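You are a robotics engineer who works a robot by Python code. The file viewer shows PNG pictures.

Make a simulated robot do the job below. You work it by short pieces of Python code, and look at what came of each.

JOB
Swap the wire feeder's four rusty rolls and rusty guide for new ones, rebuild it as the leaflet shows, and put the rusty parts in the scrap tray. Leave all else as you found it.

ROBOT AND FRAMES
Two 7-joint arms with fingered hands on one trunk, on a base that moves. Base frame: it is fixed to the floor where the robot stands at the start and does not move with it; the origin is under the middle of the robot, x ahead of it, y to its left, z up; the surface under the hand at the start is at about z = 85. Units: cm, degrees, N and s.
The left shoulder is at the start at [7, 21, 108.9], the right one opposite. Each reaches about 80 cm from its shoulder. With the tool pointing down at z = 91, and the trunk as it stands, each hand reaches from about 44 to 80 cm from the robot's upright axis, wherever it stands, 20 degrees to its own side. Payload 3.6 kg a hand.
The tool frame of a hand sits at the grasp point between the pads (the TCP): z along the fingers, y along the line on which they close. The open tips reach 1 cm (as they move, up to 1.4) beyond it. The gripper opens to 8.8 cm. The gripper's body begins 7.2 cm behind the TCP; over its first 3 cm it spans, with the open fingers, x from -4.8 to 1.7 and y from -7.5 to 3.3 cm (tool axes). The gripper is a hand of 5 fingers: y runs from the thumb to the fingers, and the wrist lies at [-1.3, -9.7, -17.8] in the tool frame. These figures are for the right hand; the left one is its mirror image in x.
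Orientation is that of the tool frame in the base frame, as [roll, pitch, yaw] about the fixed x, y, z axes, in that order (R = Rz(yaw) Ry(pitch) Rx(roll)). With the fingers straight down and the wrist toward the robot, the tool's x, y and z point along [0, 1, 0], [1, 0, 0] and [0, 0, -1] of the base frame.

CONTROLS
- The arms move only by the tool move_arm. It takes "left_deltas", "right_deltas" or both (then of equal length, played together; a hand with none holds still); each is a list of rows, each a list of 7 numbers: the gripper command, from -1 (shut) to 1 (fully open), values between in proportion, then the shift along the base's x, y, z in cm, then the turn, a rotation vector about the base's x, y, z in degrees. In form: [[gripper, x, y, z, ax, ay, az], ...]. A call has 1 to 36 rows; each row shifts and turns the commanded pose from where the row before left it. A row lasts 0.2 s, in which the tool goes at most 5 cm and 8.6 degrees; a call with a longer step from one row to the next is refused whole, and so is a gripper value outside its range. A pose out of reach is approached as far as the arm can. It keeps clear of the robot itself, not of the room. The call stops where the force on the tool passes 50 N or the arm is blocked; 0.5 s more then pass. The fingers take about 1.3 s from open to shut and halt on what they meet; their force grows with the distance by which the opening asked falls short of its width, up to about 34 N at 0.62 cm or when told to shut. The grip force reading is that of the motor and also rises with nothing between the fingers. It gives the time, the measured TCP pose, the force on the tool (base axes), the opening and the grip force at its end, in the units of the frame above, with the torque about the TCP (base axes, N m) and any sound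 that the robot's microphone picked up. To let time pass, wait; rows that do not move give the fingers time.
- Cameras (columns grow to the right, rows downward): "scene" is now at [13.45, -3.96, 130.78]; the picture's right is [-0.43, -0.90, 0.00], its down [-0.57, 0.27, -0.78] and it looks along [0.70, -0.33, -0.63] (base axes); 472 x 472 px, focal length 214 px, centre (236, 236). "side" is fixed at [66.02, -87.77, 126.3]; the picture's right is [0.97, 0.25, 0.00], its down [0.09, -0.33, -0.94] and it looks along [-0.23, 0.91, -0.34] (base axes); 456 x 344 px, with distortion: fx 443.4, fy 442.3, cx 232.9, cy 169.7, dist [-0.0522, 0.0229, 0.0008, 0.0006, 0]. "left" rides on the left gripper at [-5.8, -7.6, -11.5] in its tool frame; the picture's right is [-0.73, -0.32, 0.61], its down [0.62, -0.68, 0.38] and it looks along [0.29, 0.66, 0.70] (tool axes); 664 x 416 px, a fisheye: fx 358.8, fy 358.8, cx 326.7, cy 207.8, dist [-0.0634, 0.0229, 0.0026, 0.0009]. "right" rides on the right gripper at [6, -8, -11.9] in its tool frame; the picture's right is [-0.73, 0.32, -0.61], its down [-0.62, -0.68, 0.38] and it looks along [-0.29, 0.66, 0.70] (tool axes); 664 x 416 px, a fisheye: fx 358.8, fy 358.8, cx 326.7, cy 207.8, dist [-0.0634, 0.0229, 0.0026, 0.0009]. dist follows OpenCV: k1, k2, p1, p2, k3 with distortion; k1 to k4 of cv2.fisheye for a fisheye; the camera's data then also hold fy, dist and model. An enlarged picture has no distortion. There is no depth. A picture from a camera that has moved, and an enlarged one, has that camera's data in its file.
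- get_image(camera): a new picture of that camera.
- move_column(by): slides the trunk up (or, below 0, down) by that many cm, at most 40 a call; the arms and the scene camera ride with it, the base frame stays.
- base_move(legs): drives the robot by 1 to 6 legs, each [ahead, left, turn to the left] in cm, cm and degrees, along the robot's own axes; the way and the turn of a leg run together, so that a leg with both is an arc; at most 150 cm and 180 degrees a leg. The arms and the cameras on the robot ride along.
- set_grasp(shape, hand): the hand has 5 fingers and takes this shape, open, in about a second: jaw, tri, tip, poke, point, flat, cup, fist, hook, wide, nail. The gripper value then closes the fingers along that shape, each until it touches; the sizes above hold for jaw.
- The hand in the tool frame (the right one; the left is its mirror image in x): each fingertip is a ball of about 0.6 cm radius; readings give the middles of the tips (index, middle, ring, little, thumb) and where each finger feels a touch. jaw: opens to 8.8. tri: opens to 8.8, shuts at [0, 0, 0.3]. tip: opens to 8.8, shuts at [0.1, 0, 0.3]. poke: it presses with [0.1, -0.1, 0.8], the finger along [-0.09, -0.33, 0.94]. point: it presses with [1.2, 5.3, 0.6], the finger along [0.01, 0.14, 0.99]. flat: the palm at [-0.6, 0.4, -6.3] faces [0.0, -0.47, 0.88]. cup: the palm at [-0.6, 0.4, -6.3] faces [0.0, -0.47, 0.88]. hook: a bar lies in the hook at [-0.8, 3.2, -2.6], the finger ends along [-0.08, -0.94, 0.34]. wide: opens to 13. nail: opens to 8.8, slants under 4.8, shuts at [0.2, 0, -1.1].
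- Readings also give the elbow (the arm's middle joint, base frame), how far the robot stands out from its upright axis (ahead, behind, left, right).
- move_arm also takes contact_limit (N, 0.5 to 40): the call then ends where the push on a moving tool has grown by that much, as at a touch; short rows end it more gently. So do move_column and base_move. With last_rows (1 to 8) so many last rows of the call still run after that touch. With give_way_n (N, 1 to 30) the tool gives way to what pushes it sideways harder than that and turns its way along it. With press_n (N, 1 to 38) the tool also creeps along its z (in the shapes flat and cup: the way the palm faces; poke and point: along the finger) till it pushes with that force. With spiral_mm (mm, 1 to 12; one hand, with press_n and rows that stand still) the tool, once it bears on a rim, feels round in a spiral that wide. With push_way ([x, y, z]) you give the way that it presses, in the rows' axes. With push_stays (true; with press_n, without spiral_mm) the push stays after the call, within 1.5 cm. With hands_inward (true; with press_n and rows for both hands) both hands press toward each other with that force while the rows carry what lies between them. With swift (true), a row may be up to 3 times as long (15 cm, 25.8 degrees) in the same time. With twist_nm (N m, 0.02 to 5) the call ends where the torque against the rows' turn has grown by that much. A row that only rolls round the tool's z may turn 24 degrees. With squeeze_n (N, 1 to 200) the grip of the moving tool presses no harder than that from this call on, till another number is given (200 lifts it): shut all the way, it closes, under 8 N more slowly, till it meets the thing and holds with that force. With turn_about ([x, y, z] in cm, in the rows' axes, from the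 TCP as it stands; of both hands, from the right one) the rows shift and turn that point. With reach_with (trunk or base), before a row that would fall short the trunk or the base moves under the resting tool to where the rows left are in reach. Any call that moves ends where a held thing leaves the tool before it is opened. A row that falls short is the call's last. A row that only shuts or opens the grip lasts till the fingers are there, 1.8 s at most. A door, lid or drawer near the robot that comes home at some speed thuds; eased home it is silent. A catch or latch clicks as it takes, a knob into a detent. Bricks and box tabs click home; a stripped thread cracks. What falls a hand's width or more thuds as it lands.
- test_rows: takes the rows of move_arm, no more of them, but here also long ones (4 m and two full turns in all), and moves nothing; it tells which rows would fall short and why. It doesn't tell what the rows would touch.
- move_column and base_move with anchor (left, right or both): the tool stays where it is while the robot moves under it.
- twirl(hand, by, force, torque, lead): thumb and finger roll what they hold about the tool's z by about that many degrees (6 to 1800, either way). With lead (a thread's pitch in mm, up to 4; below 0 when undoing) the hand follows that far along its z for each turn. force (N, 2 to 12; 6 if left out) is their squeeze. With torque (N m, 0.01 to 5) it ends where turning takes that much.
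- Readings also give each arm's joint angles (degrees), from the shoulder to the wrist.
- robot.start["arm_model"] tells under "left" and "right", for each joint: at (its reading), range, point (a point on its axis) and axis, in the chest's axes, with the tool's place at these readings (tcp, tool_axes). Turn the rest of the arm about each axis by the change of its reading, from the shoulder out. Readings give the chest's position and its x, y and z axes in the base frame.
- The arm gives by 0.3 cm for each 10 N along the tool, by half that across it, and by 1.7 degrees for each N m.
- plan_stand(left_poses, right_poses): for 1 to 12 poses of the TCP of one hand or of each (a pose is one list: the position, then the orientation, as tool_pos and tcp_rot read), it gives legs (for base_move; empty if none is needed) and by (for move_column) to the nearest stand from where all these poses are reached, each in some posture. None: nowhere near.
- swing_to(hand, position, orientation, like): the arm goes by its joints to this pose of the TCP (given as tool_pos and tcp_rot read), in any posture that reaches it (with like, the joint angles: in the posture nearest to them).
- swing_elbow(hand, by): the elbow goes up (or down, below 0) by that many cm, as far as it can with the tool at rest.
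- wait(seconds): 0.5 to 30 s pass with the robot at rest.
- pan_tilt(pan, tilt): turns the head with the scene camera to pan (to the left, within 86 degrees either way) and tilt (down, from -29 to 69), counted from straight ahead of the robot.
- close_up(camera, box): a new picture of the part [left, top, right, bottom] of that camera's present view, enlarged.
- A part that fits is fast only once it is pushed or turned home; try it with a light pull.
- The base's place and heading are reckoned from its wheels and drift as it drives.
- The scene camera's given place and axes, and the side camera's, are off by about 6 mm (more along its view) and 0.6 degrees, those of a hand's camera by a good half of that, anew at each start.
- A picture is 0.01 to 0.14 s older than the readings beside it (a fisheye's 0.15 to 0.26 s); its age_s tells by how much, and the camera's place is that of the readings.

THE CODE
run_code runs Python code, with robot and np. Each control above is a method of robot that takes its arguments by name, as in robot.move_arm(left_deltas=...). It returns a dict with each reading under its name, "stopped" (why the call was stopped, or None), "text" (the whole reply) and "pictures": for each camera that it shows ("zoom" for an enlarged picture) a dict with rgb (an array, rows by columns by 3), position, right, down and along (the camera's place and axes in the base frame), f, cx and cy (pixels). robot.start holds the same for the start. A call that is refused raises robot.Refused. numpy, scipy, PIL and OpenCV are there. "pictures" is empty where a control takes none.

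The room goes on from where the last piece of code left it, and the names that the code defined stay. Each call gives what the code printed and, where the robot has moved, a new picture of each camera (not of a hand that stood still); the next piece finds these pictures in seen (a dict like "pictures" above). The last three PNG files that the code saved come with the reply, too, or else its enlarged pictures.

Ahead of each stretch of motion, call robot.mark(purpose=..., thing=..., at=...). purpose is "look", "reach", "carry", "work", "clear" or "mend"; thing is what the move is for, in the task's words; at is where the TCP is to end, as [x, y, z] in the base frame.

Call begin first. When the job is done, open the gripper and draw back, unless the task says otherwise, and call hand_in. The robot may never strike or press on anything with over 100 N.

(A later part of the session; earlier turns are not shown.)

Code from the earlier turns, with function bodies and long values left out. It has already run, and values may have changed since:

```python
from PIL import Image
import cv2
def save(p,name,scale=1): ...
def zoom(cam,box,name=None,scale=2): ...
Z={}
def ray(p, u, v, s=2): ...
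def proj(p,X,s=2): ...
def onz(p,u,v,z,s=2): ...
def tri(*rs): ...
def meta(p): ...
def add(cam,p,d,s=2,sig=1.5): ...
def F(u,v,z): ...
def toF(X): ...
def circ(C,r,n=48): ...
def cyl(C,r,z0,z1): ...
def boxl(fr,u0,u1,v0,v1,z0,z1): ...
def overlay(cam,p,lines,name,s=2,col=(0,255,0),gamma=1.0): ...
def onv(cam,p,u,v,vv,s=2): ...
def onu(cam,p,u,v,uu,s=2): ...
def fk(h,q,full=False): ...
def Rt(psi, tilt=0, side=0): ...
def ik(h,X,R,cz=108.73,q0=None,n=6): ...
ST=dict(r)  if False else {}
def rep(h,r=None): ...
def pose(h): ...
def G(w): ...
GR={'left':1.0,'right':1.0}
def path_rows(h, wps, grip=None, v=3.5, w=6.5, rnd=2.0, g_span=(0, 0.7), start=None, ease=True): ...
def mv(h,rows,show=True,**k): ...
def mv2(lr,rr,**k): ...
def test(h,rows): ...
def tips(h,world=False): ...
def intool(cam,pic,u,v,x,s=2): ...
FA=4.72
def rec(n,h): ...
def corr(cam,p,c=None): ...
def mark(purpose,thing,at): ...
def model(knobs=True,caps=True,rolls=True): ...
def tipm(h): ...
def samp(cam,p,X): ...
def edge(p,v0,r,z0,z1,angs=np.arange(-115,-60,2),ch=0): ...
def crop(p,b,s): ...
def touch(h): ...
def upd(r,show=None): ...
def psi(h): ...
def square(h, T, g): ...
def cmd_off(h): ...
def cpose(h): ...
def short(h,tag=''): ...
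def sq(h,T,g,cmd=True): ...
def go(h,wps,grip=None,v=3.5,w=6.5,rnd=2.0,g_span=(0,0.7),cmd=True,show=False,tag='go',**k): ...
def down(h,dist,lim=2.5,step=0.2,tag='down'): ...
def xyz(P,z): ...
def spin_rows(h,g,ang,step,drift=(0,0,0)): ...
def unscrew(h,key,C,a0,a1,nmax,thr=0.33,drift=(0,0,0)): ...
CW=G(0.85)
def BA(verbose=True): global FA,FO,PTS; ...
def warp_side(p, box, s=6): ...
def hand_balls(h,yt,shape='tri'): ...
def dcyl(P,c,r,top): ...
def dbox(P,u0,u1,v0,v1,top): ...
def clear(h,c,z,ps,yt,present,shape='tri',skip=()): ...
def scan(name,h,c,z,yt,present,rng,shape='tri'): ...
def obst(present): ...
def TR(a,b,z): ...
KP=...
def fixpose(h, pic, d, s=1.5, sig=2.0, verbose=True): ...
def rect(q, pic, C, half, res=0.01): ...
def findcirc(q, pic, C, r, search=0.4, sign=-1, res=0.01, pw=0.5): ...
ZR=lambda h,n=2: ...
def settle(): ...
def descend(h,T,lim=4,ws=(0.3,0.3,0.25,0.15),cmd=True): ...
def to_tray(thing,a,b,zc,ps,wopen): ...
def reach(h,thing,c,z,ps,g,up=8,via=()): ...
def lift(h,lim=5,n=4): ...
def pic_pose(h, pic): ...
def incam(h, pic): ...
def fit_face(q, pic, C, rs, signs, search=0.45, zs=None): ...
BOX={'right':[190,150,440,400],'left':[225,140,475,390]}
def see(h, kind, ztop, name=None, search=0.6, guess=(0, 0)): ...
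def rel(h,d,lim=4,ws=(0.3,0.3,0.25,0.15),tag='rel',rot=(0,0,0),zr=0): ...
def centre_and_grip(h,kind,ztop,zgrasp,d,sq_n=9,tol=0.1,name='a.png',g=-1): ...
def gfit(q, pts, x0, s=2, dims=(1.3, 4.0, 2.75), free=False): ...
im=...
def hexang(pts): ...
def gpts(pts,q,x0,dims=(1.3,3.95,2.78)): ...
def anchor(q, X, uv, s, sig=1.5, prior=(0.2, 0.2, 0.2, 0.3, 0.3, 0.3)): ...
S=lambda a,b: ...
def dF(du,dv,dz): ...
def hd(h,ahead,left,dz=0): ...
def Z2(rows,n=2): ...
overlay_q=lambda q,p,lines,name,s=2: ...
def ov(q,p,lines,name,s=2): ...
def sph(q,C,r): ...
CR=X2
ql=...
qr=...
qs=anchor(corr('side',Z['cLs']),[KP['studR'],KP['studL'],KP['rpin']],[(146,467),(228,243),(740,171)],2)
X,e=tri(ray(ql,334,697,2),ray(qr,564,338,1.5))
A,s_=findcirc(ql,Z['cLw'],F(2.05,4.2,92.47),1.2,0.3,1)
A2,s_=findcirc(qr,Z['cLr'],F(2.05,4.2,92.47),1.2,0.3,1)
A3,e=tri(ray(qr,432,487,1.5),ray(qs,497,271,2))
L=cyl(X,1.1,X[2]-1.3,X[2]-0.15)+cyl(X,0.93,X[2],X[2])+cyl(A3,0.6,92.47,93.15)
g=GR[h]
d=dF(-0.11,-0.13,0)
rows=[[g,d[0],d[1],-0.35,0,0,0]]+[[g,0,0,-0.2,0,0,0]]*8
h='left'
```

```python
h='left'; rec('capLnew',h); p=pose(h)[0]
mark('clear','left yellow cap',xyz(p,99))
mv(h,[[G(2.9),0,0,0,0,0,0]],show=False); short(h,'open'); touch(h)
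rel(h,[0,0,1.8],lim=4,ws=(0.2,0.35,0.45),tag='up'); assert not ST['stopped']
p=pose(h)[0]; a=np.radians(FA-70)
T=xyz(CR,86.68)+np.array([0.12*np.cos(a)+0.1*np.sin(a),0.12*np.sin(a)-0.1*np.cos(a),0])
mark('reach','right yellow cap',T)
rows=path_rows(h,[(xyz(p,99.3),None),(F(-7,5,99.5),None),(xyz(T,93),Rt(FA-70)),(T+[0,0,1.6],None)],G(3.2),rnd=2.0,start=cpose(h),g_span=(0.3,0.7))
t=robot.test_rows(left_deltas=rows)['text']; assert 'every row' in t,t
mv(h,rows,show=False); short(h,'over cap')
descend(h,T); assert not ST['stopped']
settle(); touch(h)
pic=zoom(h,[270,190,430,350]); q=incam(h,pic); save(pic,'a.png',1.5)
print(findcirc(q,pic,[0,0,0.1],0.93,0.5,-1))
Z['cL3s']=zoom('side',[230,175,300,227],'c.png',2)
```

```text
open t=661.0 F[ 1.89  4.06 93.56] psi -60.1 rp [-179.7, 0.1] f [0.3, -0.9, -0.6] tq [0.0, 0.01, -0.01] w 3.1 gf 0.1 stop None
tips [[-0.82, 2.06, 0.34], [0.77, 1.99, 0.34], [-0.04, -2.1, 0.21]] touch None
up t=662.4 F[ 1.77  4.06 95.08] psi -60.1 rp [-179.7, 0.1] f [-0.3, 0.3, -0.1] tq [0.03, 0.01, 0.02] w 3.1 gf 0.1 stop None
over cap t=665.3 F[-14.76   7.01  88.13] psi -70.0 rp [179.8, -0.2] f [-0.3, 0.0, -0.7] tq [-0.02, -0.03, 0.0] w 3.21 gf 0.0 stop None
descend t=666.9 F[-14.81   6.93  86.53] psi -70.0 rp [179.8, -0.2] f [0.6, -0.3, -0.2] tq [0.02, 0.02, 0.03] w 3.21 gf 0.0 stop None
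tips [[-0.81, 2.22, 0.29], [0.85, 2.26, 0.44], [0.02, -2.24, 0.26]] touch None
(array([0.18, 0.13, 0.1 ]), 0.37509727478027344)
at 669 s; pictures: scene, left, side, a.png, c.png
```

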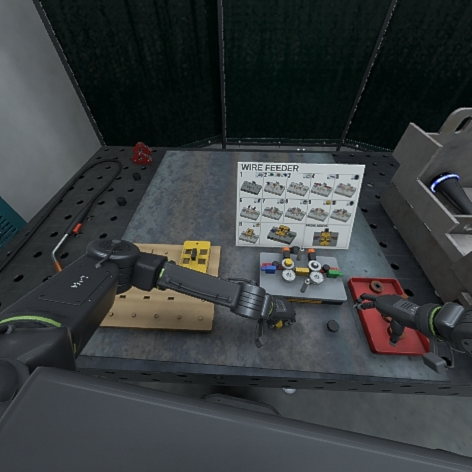

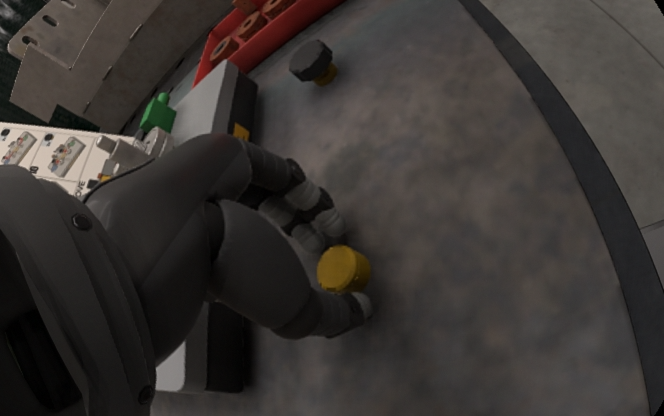

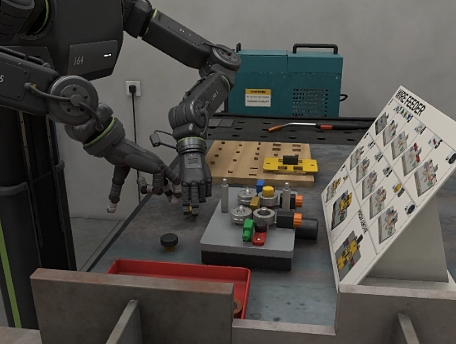

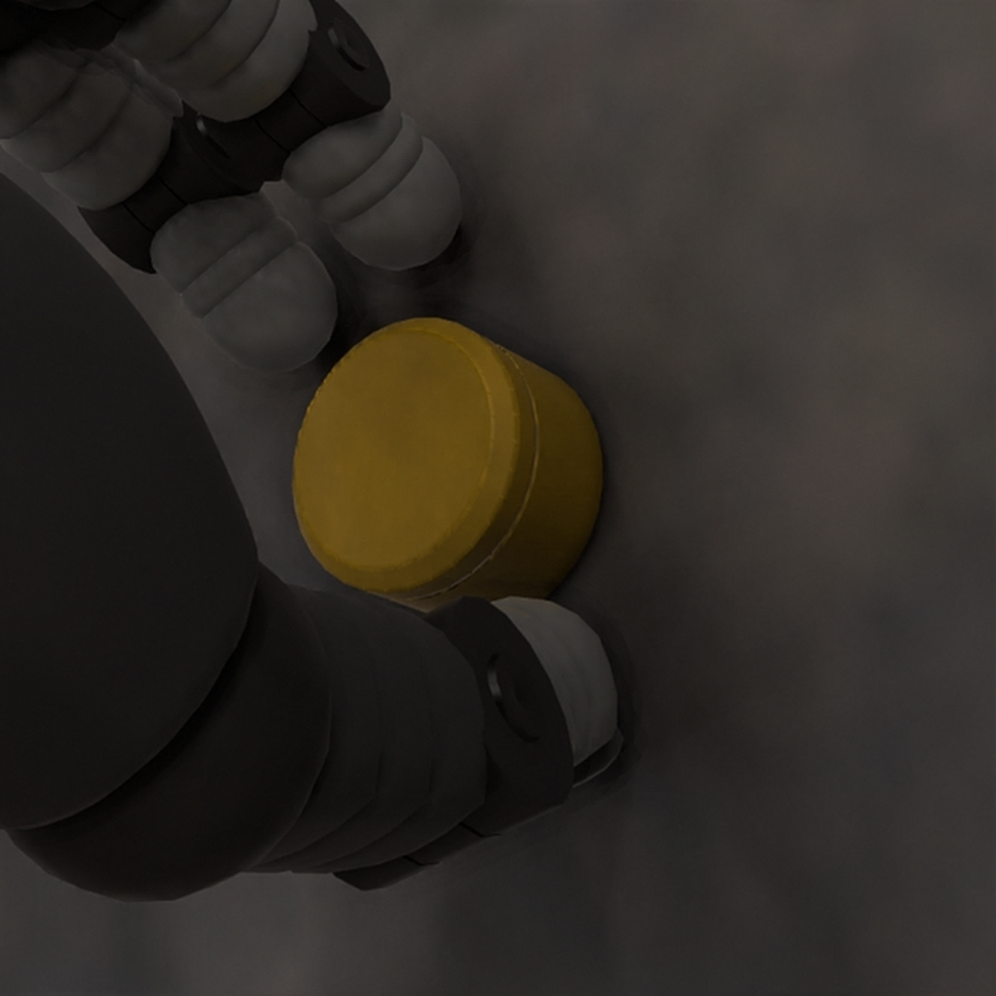

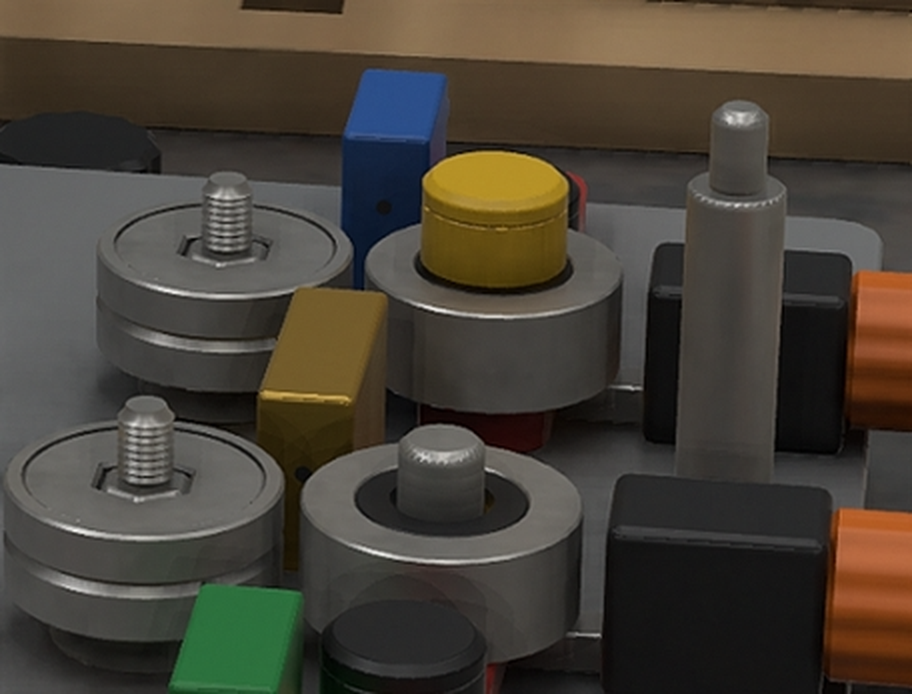

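```python
h='left'
mv(h,[[GR[h],0,0,0.1,0,0,0],[CW,0,0,0,0,0,0],[CW,0,0,0,0,0,0]],squeeze_n=20,show=False); short(h,'grip'); touch(h)
assert sum(t is not None for t in ST['left_touch'])==3
mark('carry','right yellow cap',F(2.1,-4.2,93.5))
p=pose(h)[0]; T=F(2.12,-4.2,94.85)-hd(h,0.12,0.12)
rows=path_rows(h,[(xyz(p,96)+[1,0,0],None),(F(-6,1,99.6),Rt(FA-70)),(xyz(T,99.3),None),(T,None)],rnd=2.0,start=cpose(h),v=3.2)
t=robot.test_rows(left_deltas=rows)['text']; assert 'every row' in t,t
mv(h,Z2(rows),show=False); short(h,'above axle'); touch(h)
Z['cRw']=zoom('left',[260,136,540,416],'a.png',2)
Z['cRr']=zoom('right',[335,70,425,160],'b.png',1.5)
Z['cRs']=zoom('side',[225,185,295,237],'c.png',2)
```

```text
grip t=672.5 F[-14.87   6.88  86.68] psi -70.0 rp [179.8, -0.2] f [0.4, 0.9, 0.1] tq [0.01, -0.02, 0.01] w 1.84 gf 14.1 stop None
tips [[-0.69, 1.44, 0.34], [0.73, 1.27, 0.31], [-0.1, -1.38, 0.17]] touch [[-0.61, 1.02, 0.27], [0.49, 0.89, 0.36], None, None, [0.02, -0.97, 0.25]]
above axle t=676.9 F[ 1.98 -4.23 94.57] psi -69.5 rp [179.7, 0.5] f [-0.8, 0.2, -0.8] tq [0.01, 0.0, 0.05] w 1.53 gf 13.7 stop None
tips [[-0.61, 1.28, 0.33], [0.67, 1.15, 0.34], [-0.1, -1.42, 0.28]] touch [[-0.58, 0.98, 0.28], [0.58, 1.01, 0.42], None, None, [-0.11, -1.17, 0.2]]
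at 679 s; pictures: scene, left, side, a.png, b.png, c.png
```

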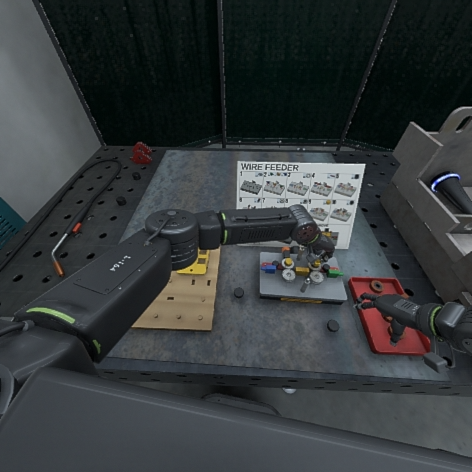

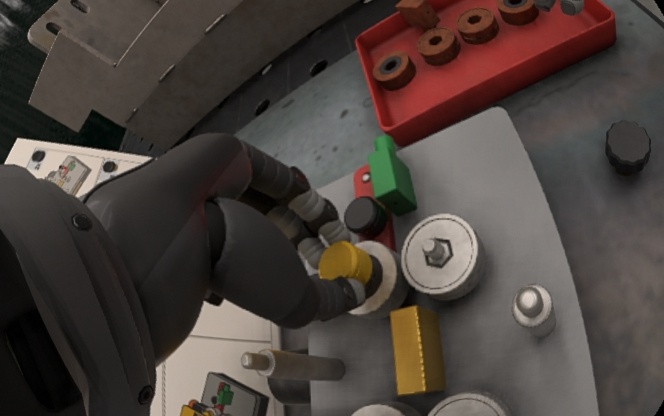

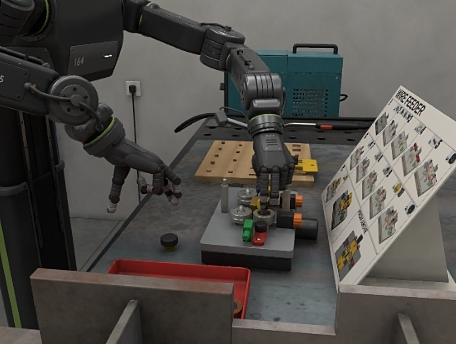

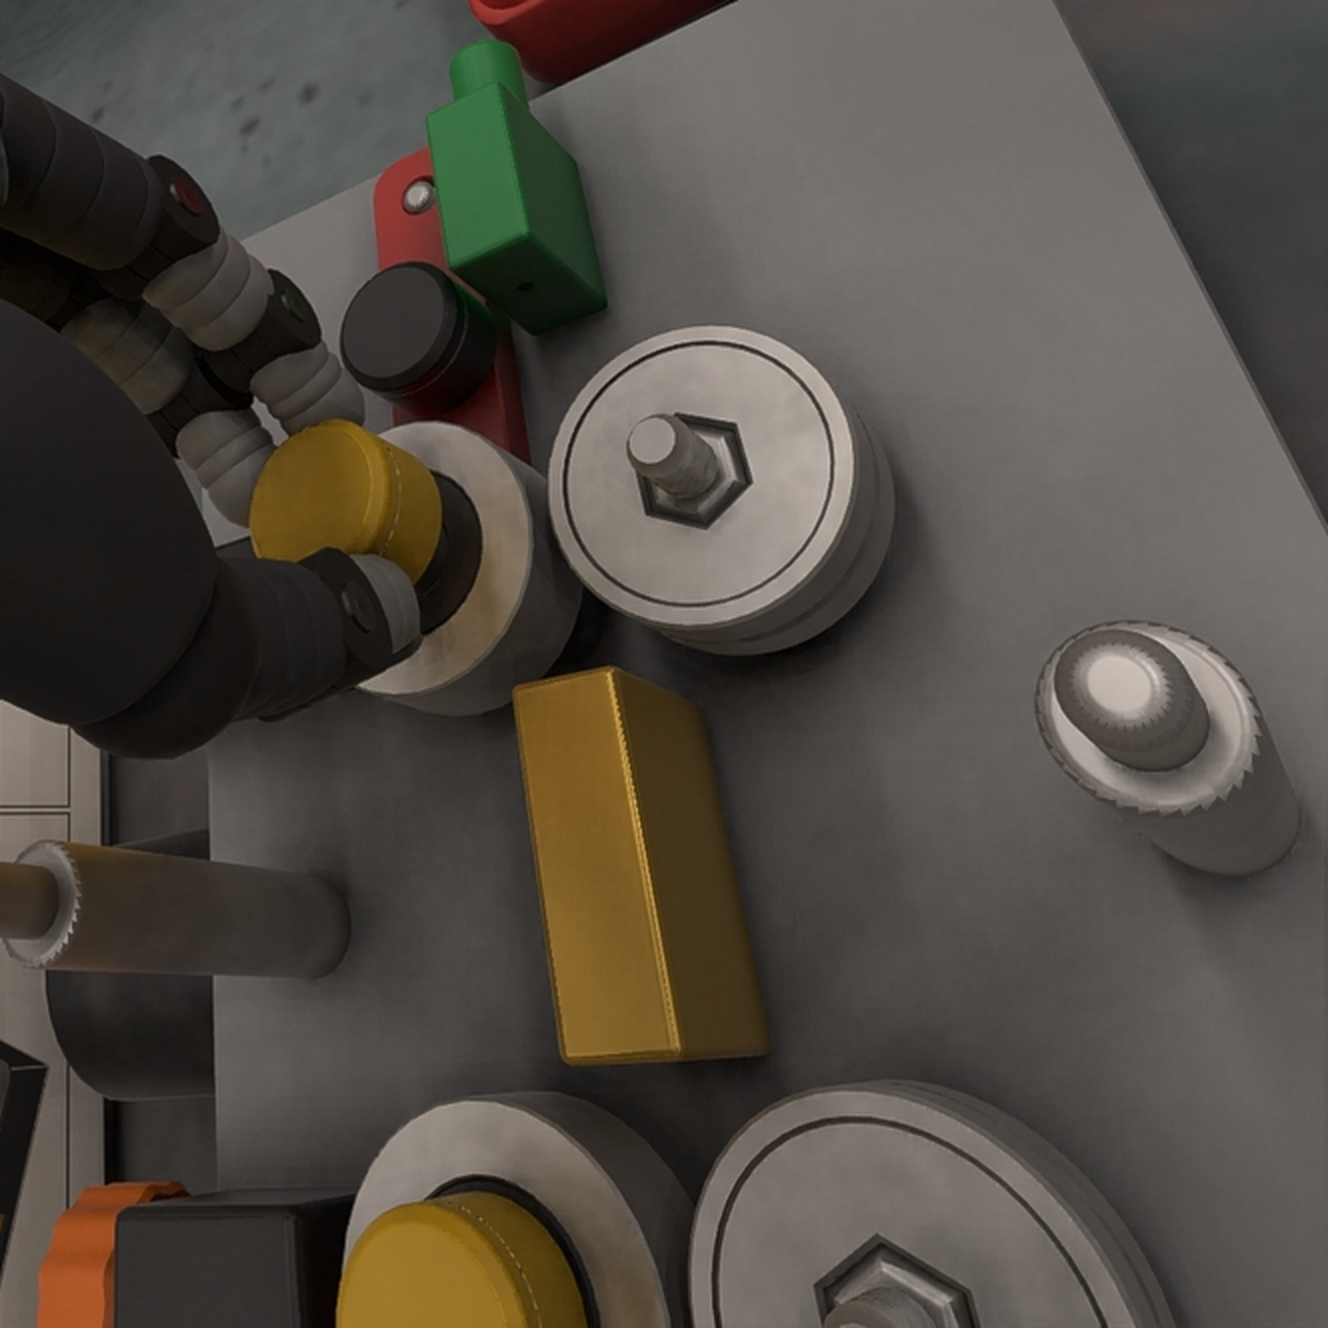

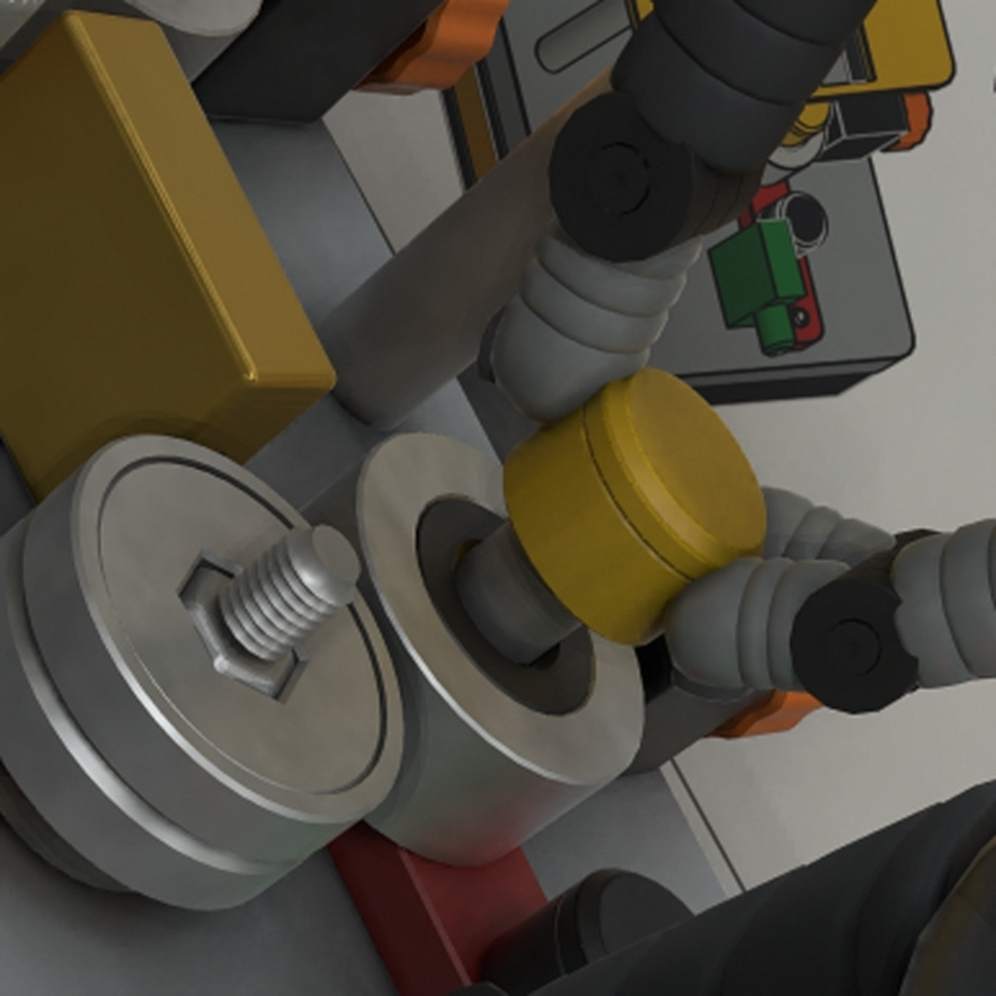

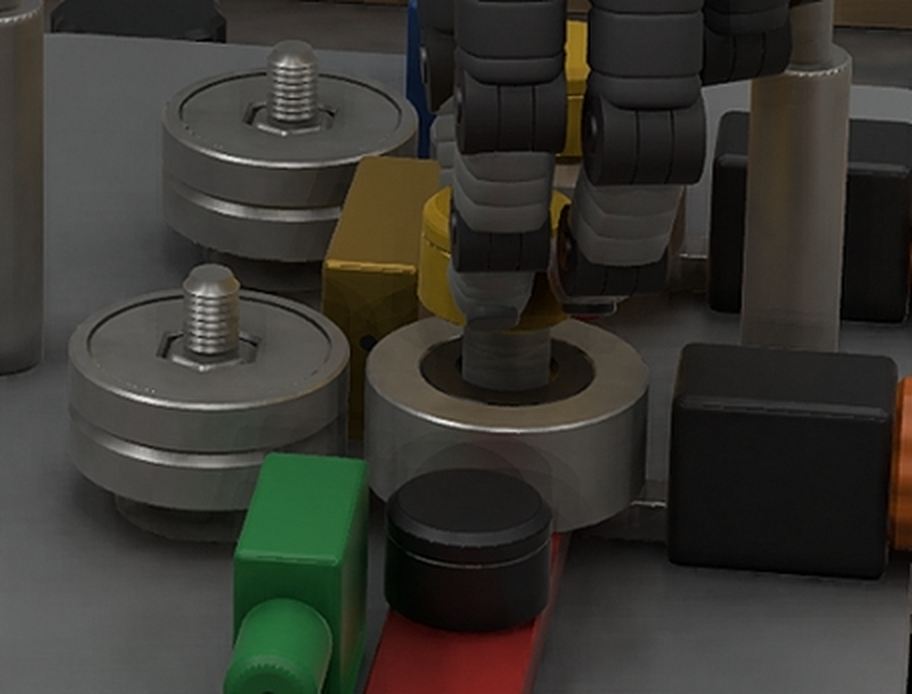

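```python
ql=anchor(corr('left',Z['cRw']),[KP['fpin'],KP['studR'],KP['rap'],F(-0.62,1.97,92.8),F(-0.62,-1.97,92.8)],[(1117,683),(652,440),(418,195),(678,1056),(612,669)],2)
qr=anchor(corr('right',Z['cRr']),[KP['studR'],F(-0.62,1.97,92.8),F(-0.62,-1.97,92.8)],[(336,557),(70,12),(251,379)],1.5)
qs=anchor(corr('side',Z['cRs']),[KP['studR'],KP['studL'],F(5.8,0,95.7)],[(210,271),(293,47),(803,60)],2)
X,e=tri(ray(ql,313,503,2),ray(qr,697,458,1.5)); print('cap top',toF(X),e)
for z in (92.35,92.45):
    A,s_=findcirc(ql,Z['cRw'],F(2.1,-4.2,z),1.2,0.3,1); A2,s_=findcirc(qr,Z['cRr'],F(2.1,-4.2,z),1.2,0.3,1); print('roll by left/right',toF(A),toF(A2))
A3=F(2.13,-4.19,93.3)
L=cyl(X,1.1,X[2]-1.3,X[2]-0.15)+cyl(X,0.93,X[2],X[2])+cyl(A3,0.6,92.35,93.15)
ov(ql,Z['cRw'],L,'a.png'); ov(qr,Z['cRr'],L,'b.png',1.5); ov(qs,Z['cRs'],L,'c.png')
```

```text
anchor [-0.02  0.12  0.21 -0.11 -0.11 -0.09] res [-0.1  0.6  1.9  0.2  0.5  0.5  2.1  0.5 -4.7 -2.2]
  anchor [-0.16  0.02  0.04 -0.07 -0.22 -0.08] res [-3.2 -1.4 -2.3 -1.   5.6  2.5]
  anchor [-0.   -0.23  0.06  0.18 -0.67  0.26] res [-1.2  2.   0.2  0.3  1.  -2.3]
cap top [ 2.01 -4.21 94.88] [0.04 0.04]
roll by left/right [ 2.19 -4.26 92.35] [ 2.32 -4.15 92.35]
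roll by left/right [ 2.15 -4.2  92.45] [ 2.14 -4.2  92.45]
at 679 s; pictures: a.png, b.png, c.png
```

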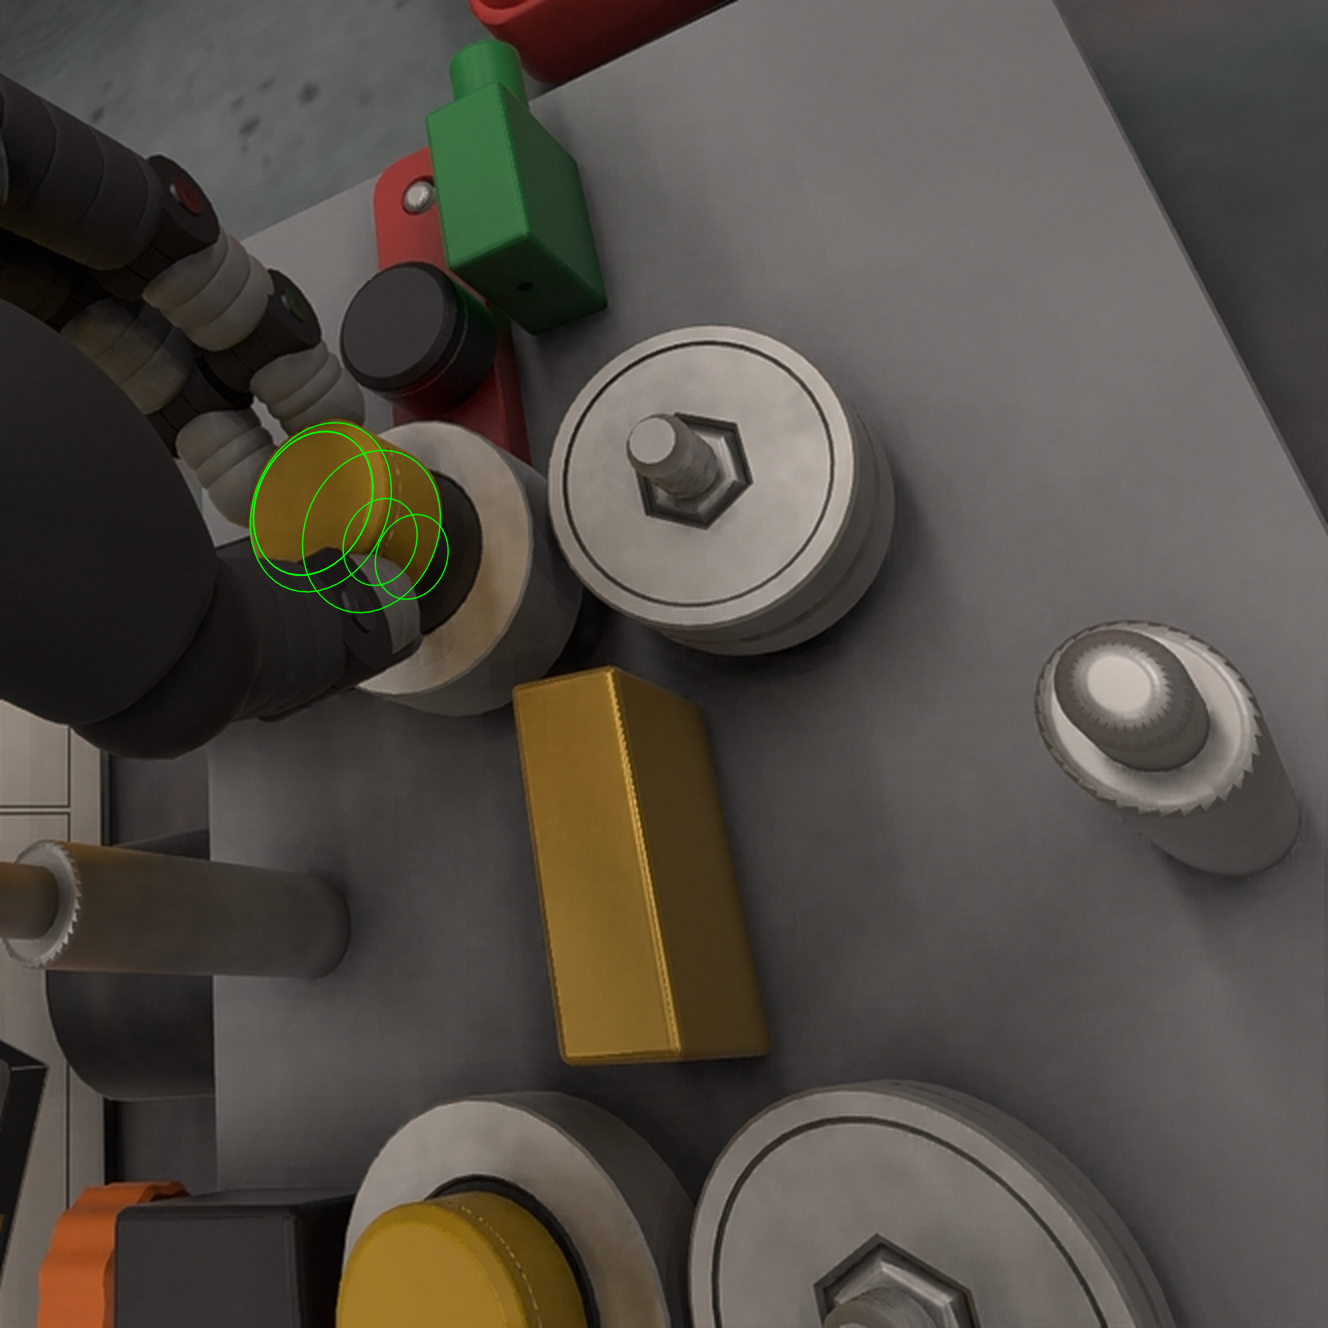

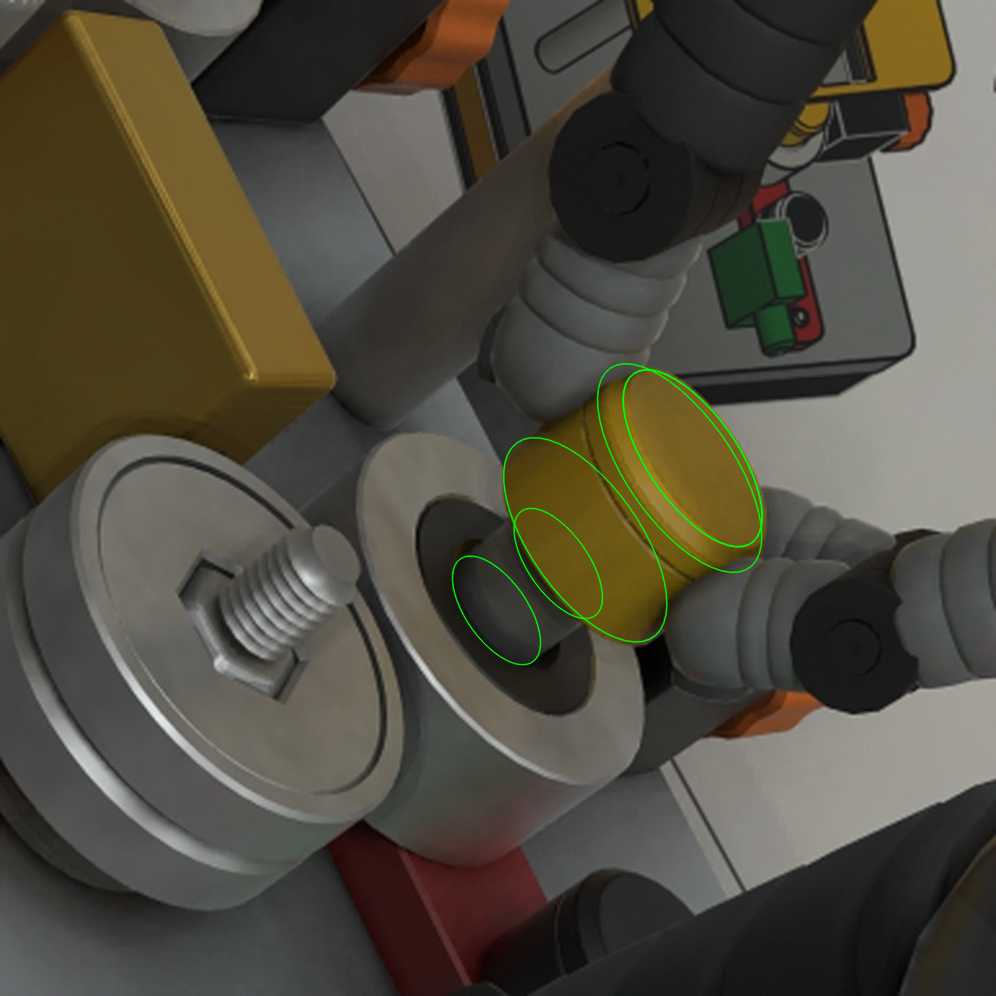

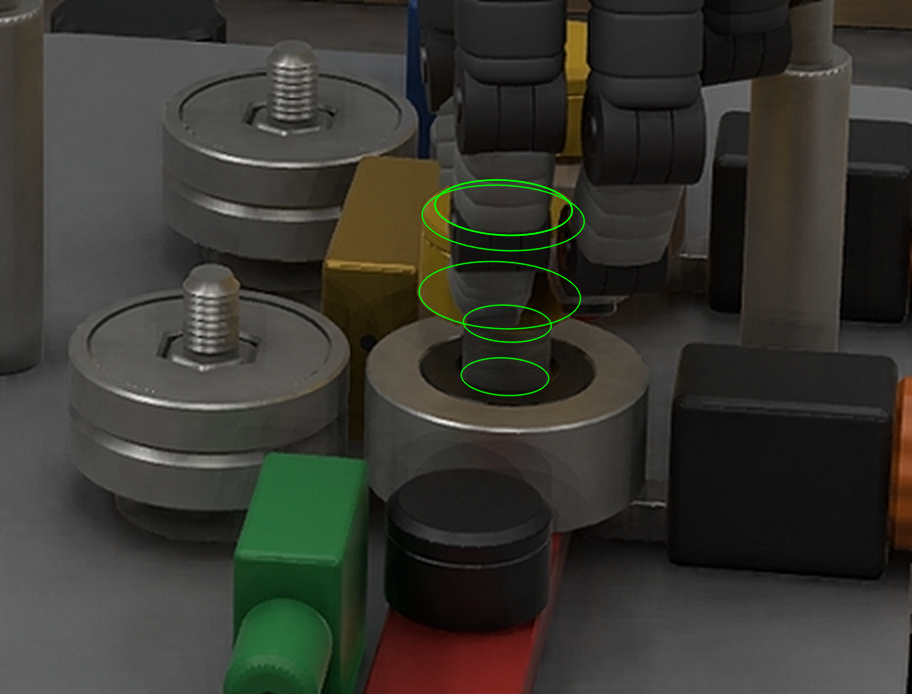

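```python
h='left'; g=GR[h]; d=dF(0.13,0.01,0)
rows=[[g,d[0],d[1],-0.05,0,0,0]]+[[g,0,0,-0.2,0,0,0]]*7
mv(h,[[float(x) for x in r] for r in rows],contact_limit=6,show=False); short(h,'onto axle'); touch(h)
Z['cR1s']=zoom('side',[225,185,295,237],'c.png',2); Z['cR1r']=zoom('right',[335,70,425,160],'b.png',1.5)
```

```text
onto axle t=683.4 F[ 2.05 -4.24 93.59] psi -69.7 rp [179.4, 0.4] f [-0.1, -0.1, 4.4] tq [-0.06, -0.04, -0.03] w 1.54 gf 19.9 stop None
   | heard: snap
tips [[-0.61, 1.28, 0.33], [0.76, 1.14, 0.27], [0.05, -1.39, 0.21]] touch [[-0.63, 1.06, 0.27], [0.64, 0.88, 0.44], None, None, [-0.03, -1.01, 0.24]]
at 684 s; pictures: scene, left, side, c.png, b.png
```

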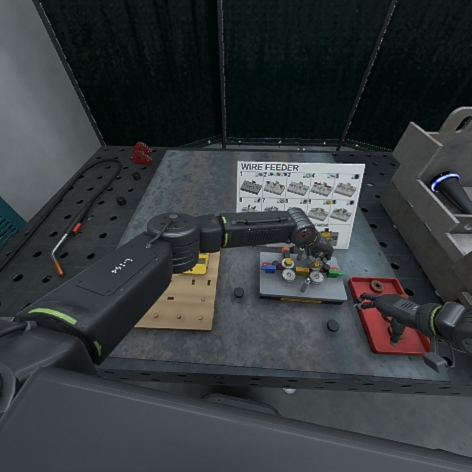

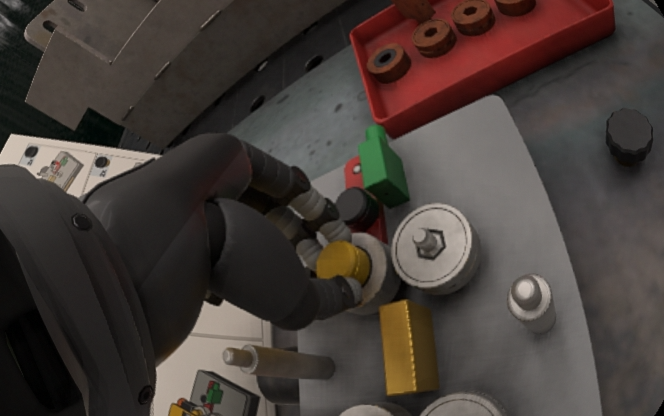

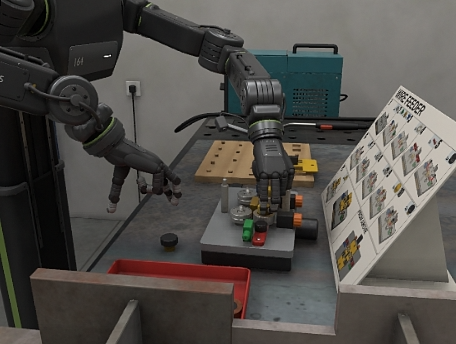

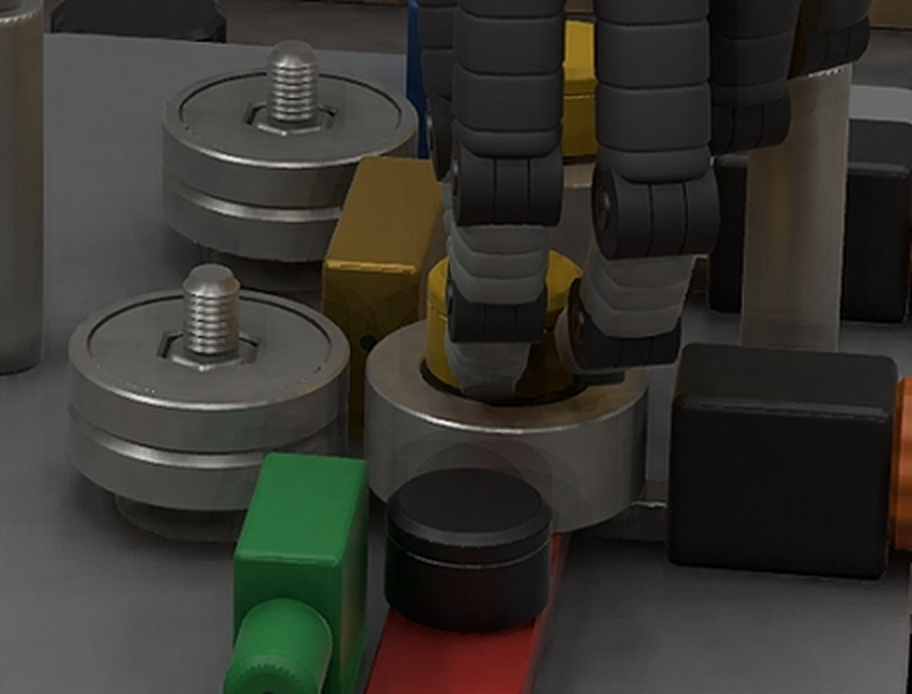

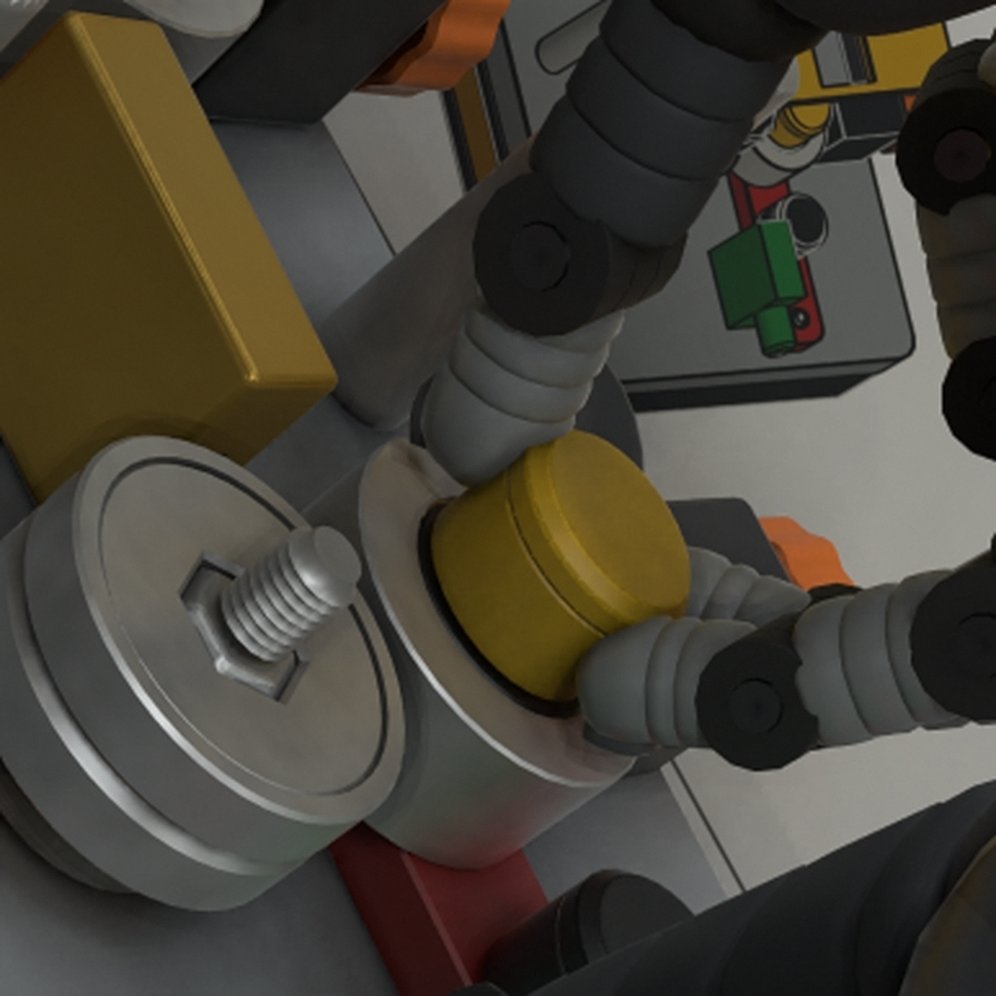

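```python
h='left'; mark('work','right yellow cap',pose(h)[0])
mv(h,[[CW,0,0,0.04,0,0,0]]*10,contact_limit=6.5,show=False); short(h,'pull'); touch(h)
assert ST['stopped']
rec('capRnew',h); p=pose(h)[0]
mark('clear','right yellow cap',xyz(p,99))
mv(h,[[G(2.9),0,0,0,0,0,0]],show=False); short(h,'open'); touch(h)
rel(h,[0,0,1.8],lim=4,ws=(0.2,0.35,0.45),tag='up'); assert not ST['stopped']
p=pose(h)[0]; T=np.array([42.99,5.47,87.75]); mark('reach','left knob',T)
rows=path_rows(h,[(xyz(p,99.3),None),(F(-4,8,99.5),None),(xyz(T,94),Rt(FA-35)),(T+[0,0,2.0],None)],G(4.3),rnd=2.0,start=cpose(h),g_span=(0.3,0.7))
t=robot.test_rows(left_deltas=rows)['text']; assert 'every row' in t,t
mv(h,Z2(rows),show=False); short(h,'over knob'); touch(h)
pic=zoom(h,[270,190,450,370]); q=incam(h,pic); Z['kL0']=pic
im=rect(q,pic,[0,0,87.95-pose(h)[0][2]],2.6,0.01); im=(255*(im/255.)**0.5).astype(np.uint8).copy(); cv2.drawMarker(im,(260,260),(255,0,255),cv2.MARKER_CROSS,20,1); cv2.circle(im,(260,260),160,(0,255,0),1); Image.fromarray(im).resize((900,900)).save('a.png')
Z['cR3s']=zoom('side',[220,175,300,235],'c.png',2)
```

```text
pull t=686.9 F[ 2.18 -4.12 93.69] psi -69.4 rp [179.5, 0.3] f [0.2, -0.2, -0.3] tq [-0.02, 0.01, -0.01] w 1.43 gf 13.8 stop None
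tips [[-0.8, 1.29, 0.27], [0.73, 1.19, 0.33], [-0.07, -1.4, 0.2]] touch [[-0.59, 1.02, 0.26], [0.49, 0.9, 0.54], None, None, [-0.08, -0.99, 0.22]]
Traceback (most recent call last):
  File "code129", line 3, in <module>
    assert ST['stopped']
           ~~^^^^^^^^^^^
AssertionError
at 687 s; pictures: scene, side
```

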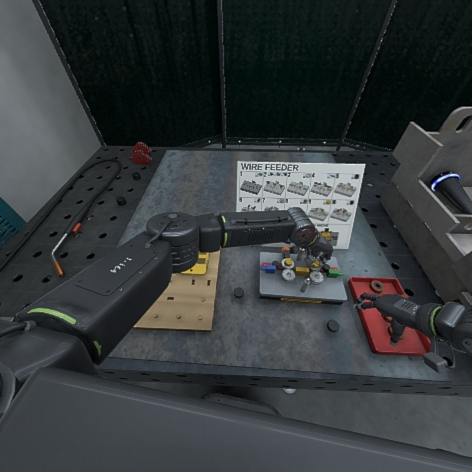

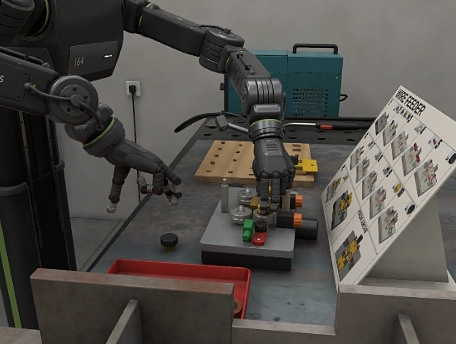

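```python
settle(); print(ST['left_mean force'])
Z['cR2s']=zoom('side',[225,185,295,237],'c.png',2); Z['cR2r']=zoom('right',[335,70,425,160],'b.png',1.5)
```

```text
[0.14, -0.44, -1.29]
at 691 s; pictures: scene, side, c.png, b.png
```

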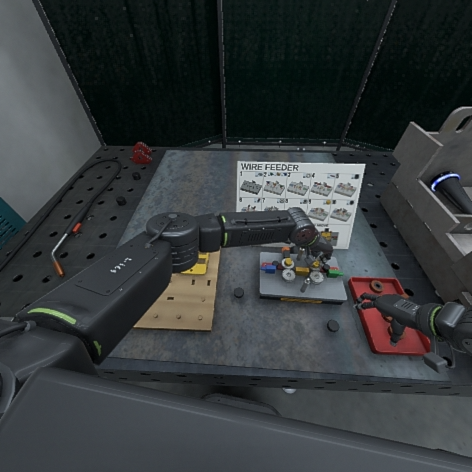

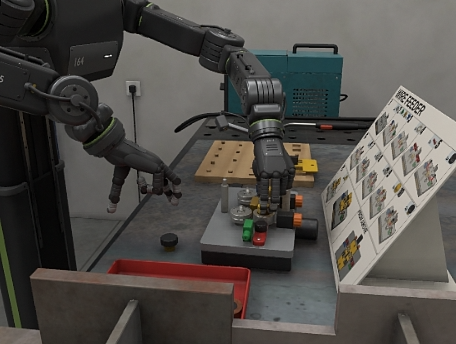

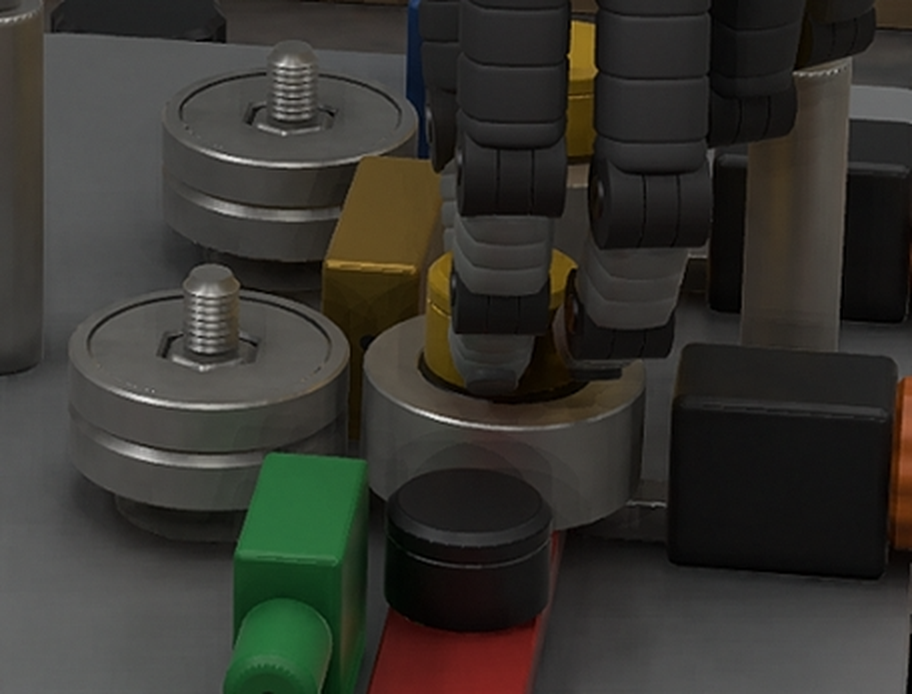

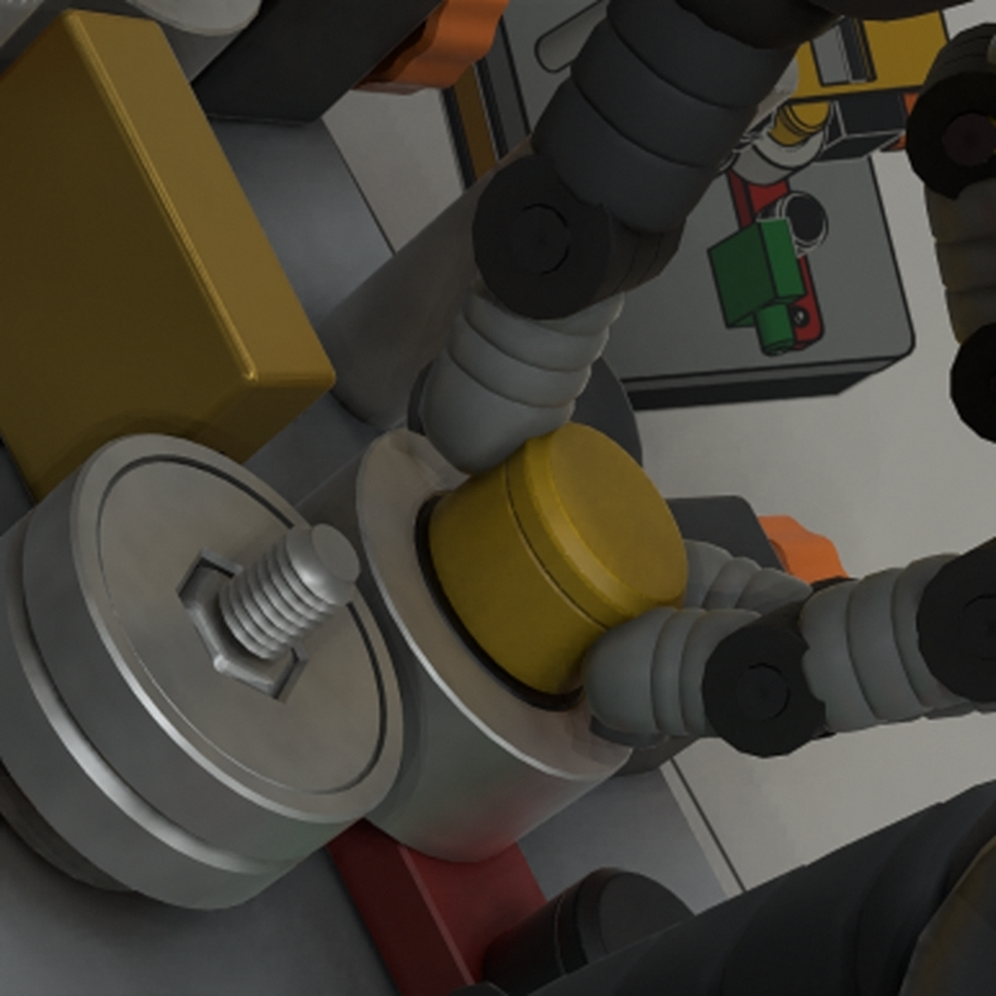

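```python
h='left'
rec('capRnew',h); p=pose(h)[0]
mark('clear','right yellow cap',xyz(p,99))
mv(h,[[G(2.9),0,0,0,0,0,0]],show=False); short(h,'open'); touch(h)
rel(h,[0,0,1.8],lim=4,ws=(0.2,0.35,0.45),tag='up'); assert not ST['stopped']
p=pose(h)[0]; T=np.array([42.99,5.47,87.75]); mark('reach','left knob',T)
rows=path_rows(h,[(xyz(p,99.3),None),(F(-4,8,99.5),None),(xyz(T,94),Rt(FA-35)),(T+[0,0,2.0],None)],G(4.3),rnd=2.0,start=cpose(h),g_span=(0.3,0.7))
t=robot.test_rows(left_deltas=rows)['text']; assert 'every row' in t,t
mv(h,Z2(rows),show=False); short(h,'over knob'); touch(h)
def topv(h,z,name,r=1.6,box=None):
    pic=zoom(h,box or BOX[h]); q=incam(h,pic)
    im=rect(q,pic,[0,0,z],2.6,0.01); im=(255*(im/255.)**0.5).astype(np.uint8).copy(); cv2.drawMarker(im,(260,260),(255,0,255),cv2.MARKER_CROSS,20,1); cv2.circle(im,(260,260),int(r*100),(0,255,0),1); Image.fromarray(im).resize((1040,1040)).save(name)
    return pic
Z['kL0']=topv(h,87.95-pose(h)[0][2],'a.png')
Z['cR3s']=zoom('side',[220,175,300,235],'c.png',2)
```

```text
open t=692.4 F[ 2.17 -4.11 93.72] psi -69.4 rp [179.6, 0.4] f [-0.3, -0.6, -0.1] tq [-0.02, -0.01, 0.02] w 2.88 gf 0.0 stop None
tips [[-0.78, 2.18, 0.26], [0.65, 2.12, 0.41], [0.03, -2.06, 0.35]] touch None
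up t=693.9 F[ 2.21 -4.14 95.58] psi -69.4 rp [179.6, 0.3] f [-0.5, -0.3, 0.4] tq [0.0, 0.04, 0.02] w 2.88 gf 0.1 stop None
over knob t=697.8 F[-6.86 18.9  89.85] psi -34.8 rp [-179.9, 0.5] f [0.6, -1.3, -0.7] tq [0.03, 0.01, -0.01] w 4.15 gf 0.0 stop None
tips [[-0.66, 2.75, 0.25], [0.73, 2.65, 0.37], [-0.03, -2.73, 0.33]] touch None
at 699 s; pictures: scene, left, side, a.png, c.png
```

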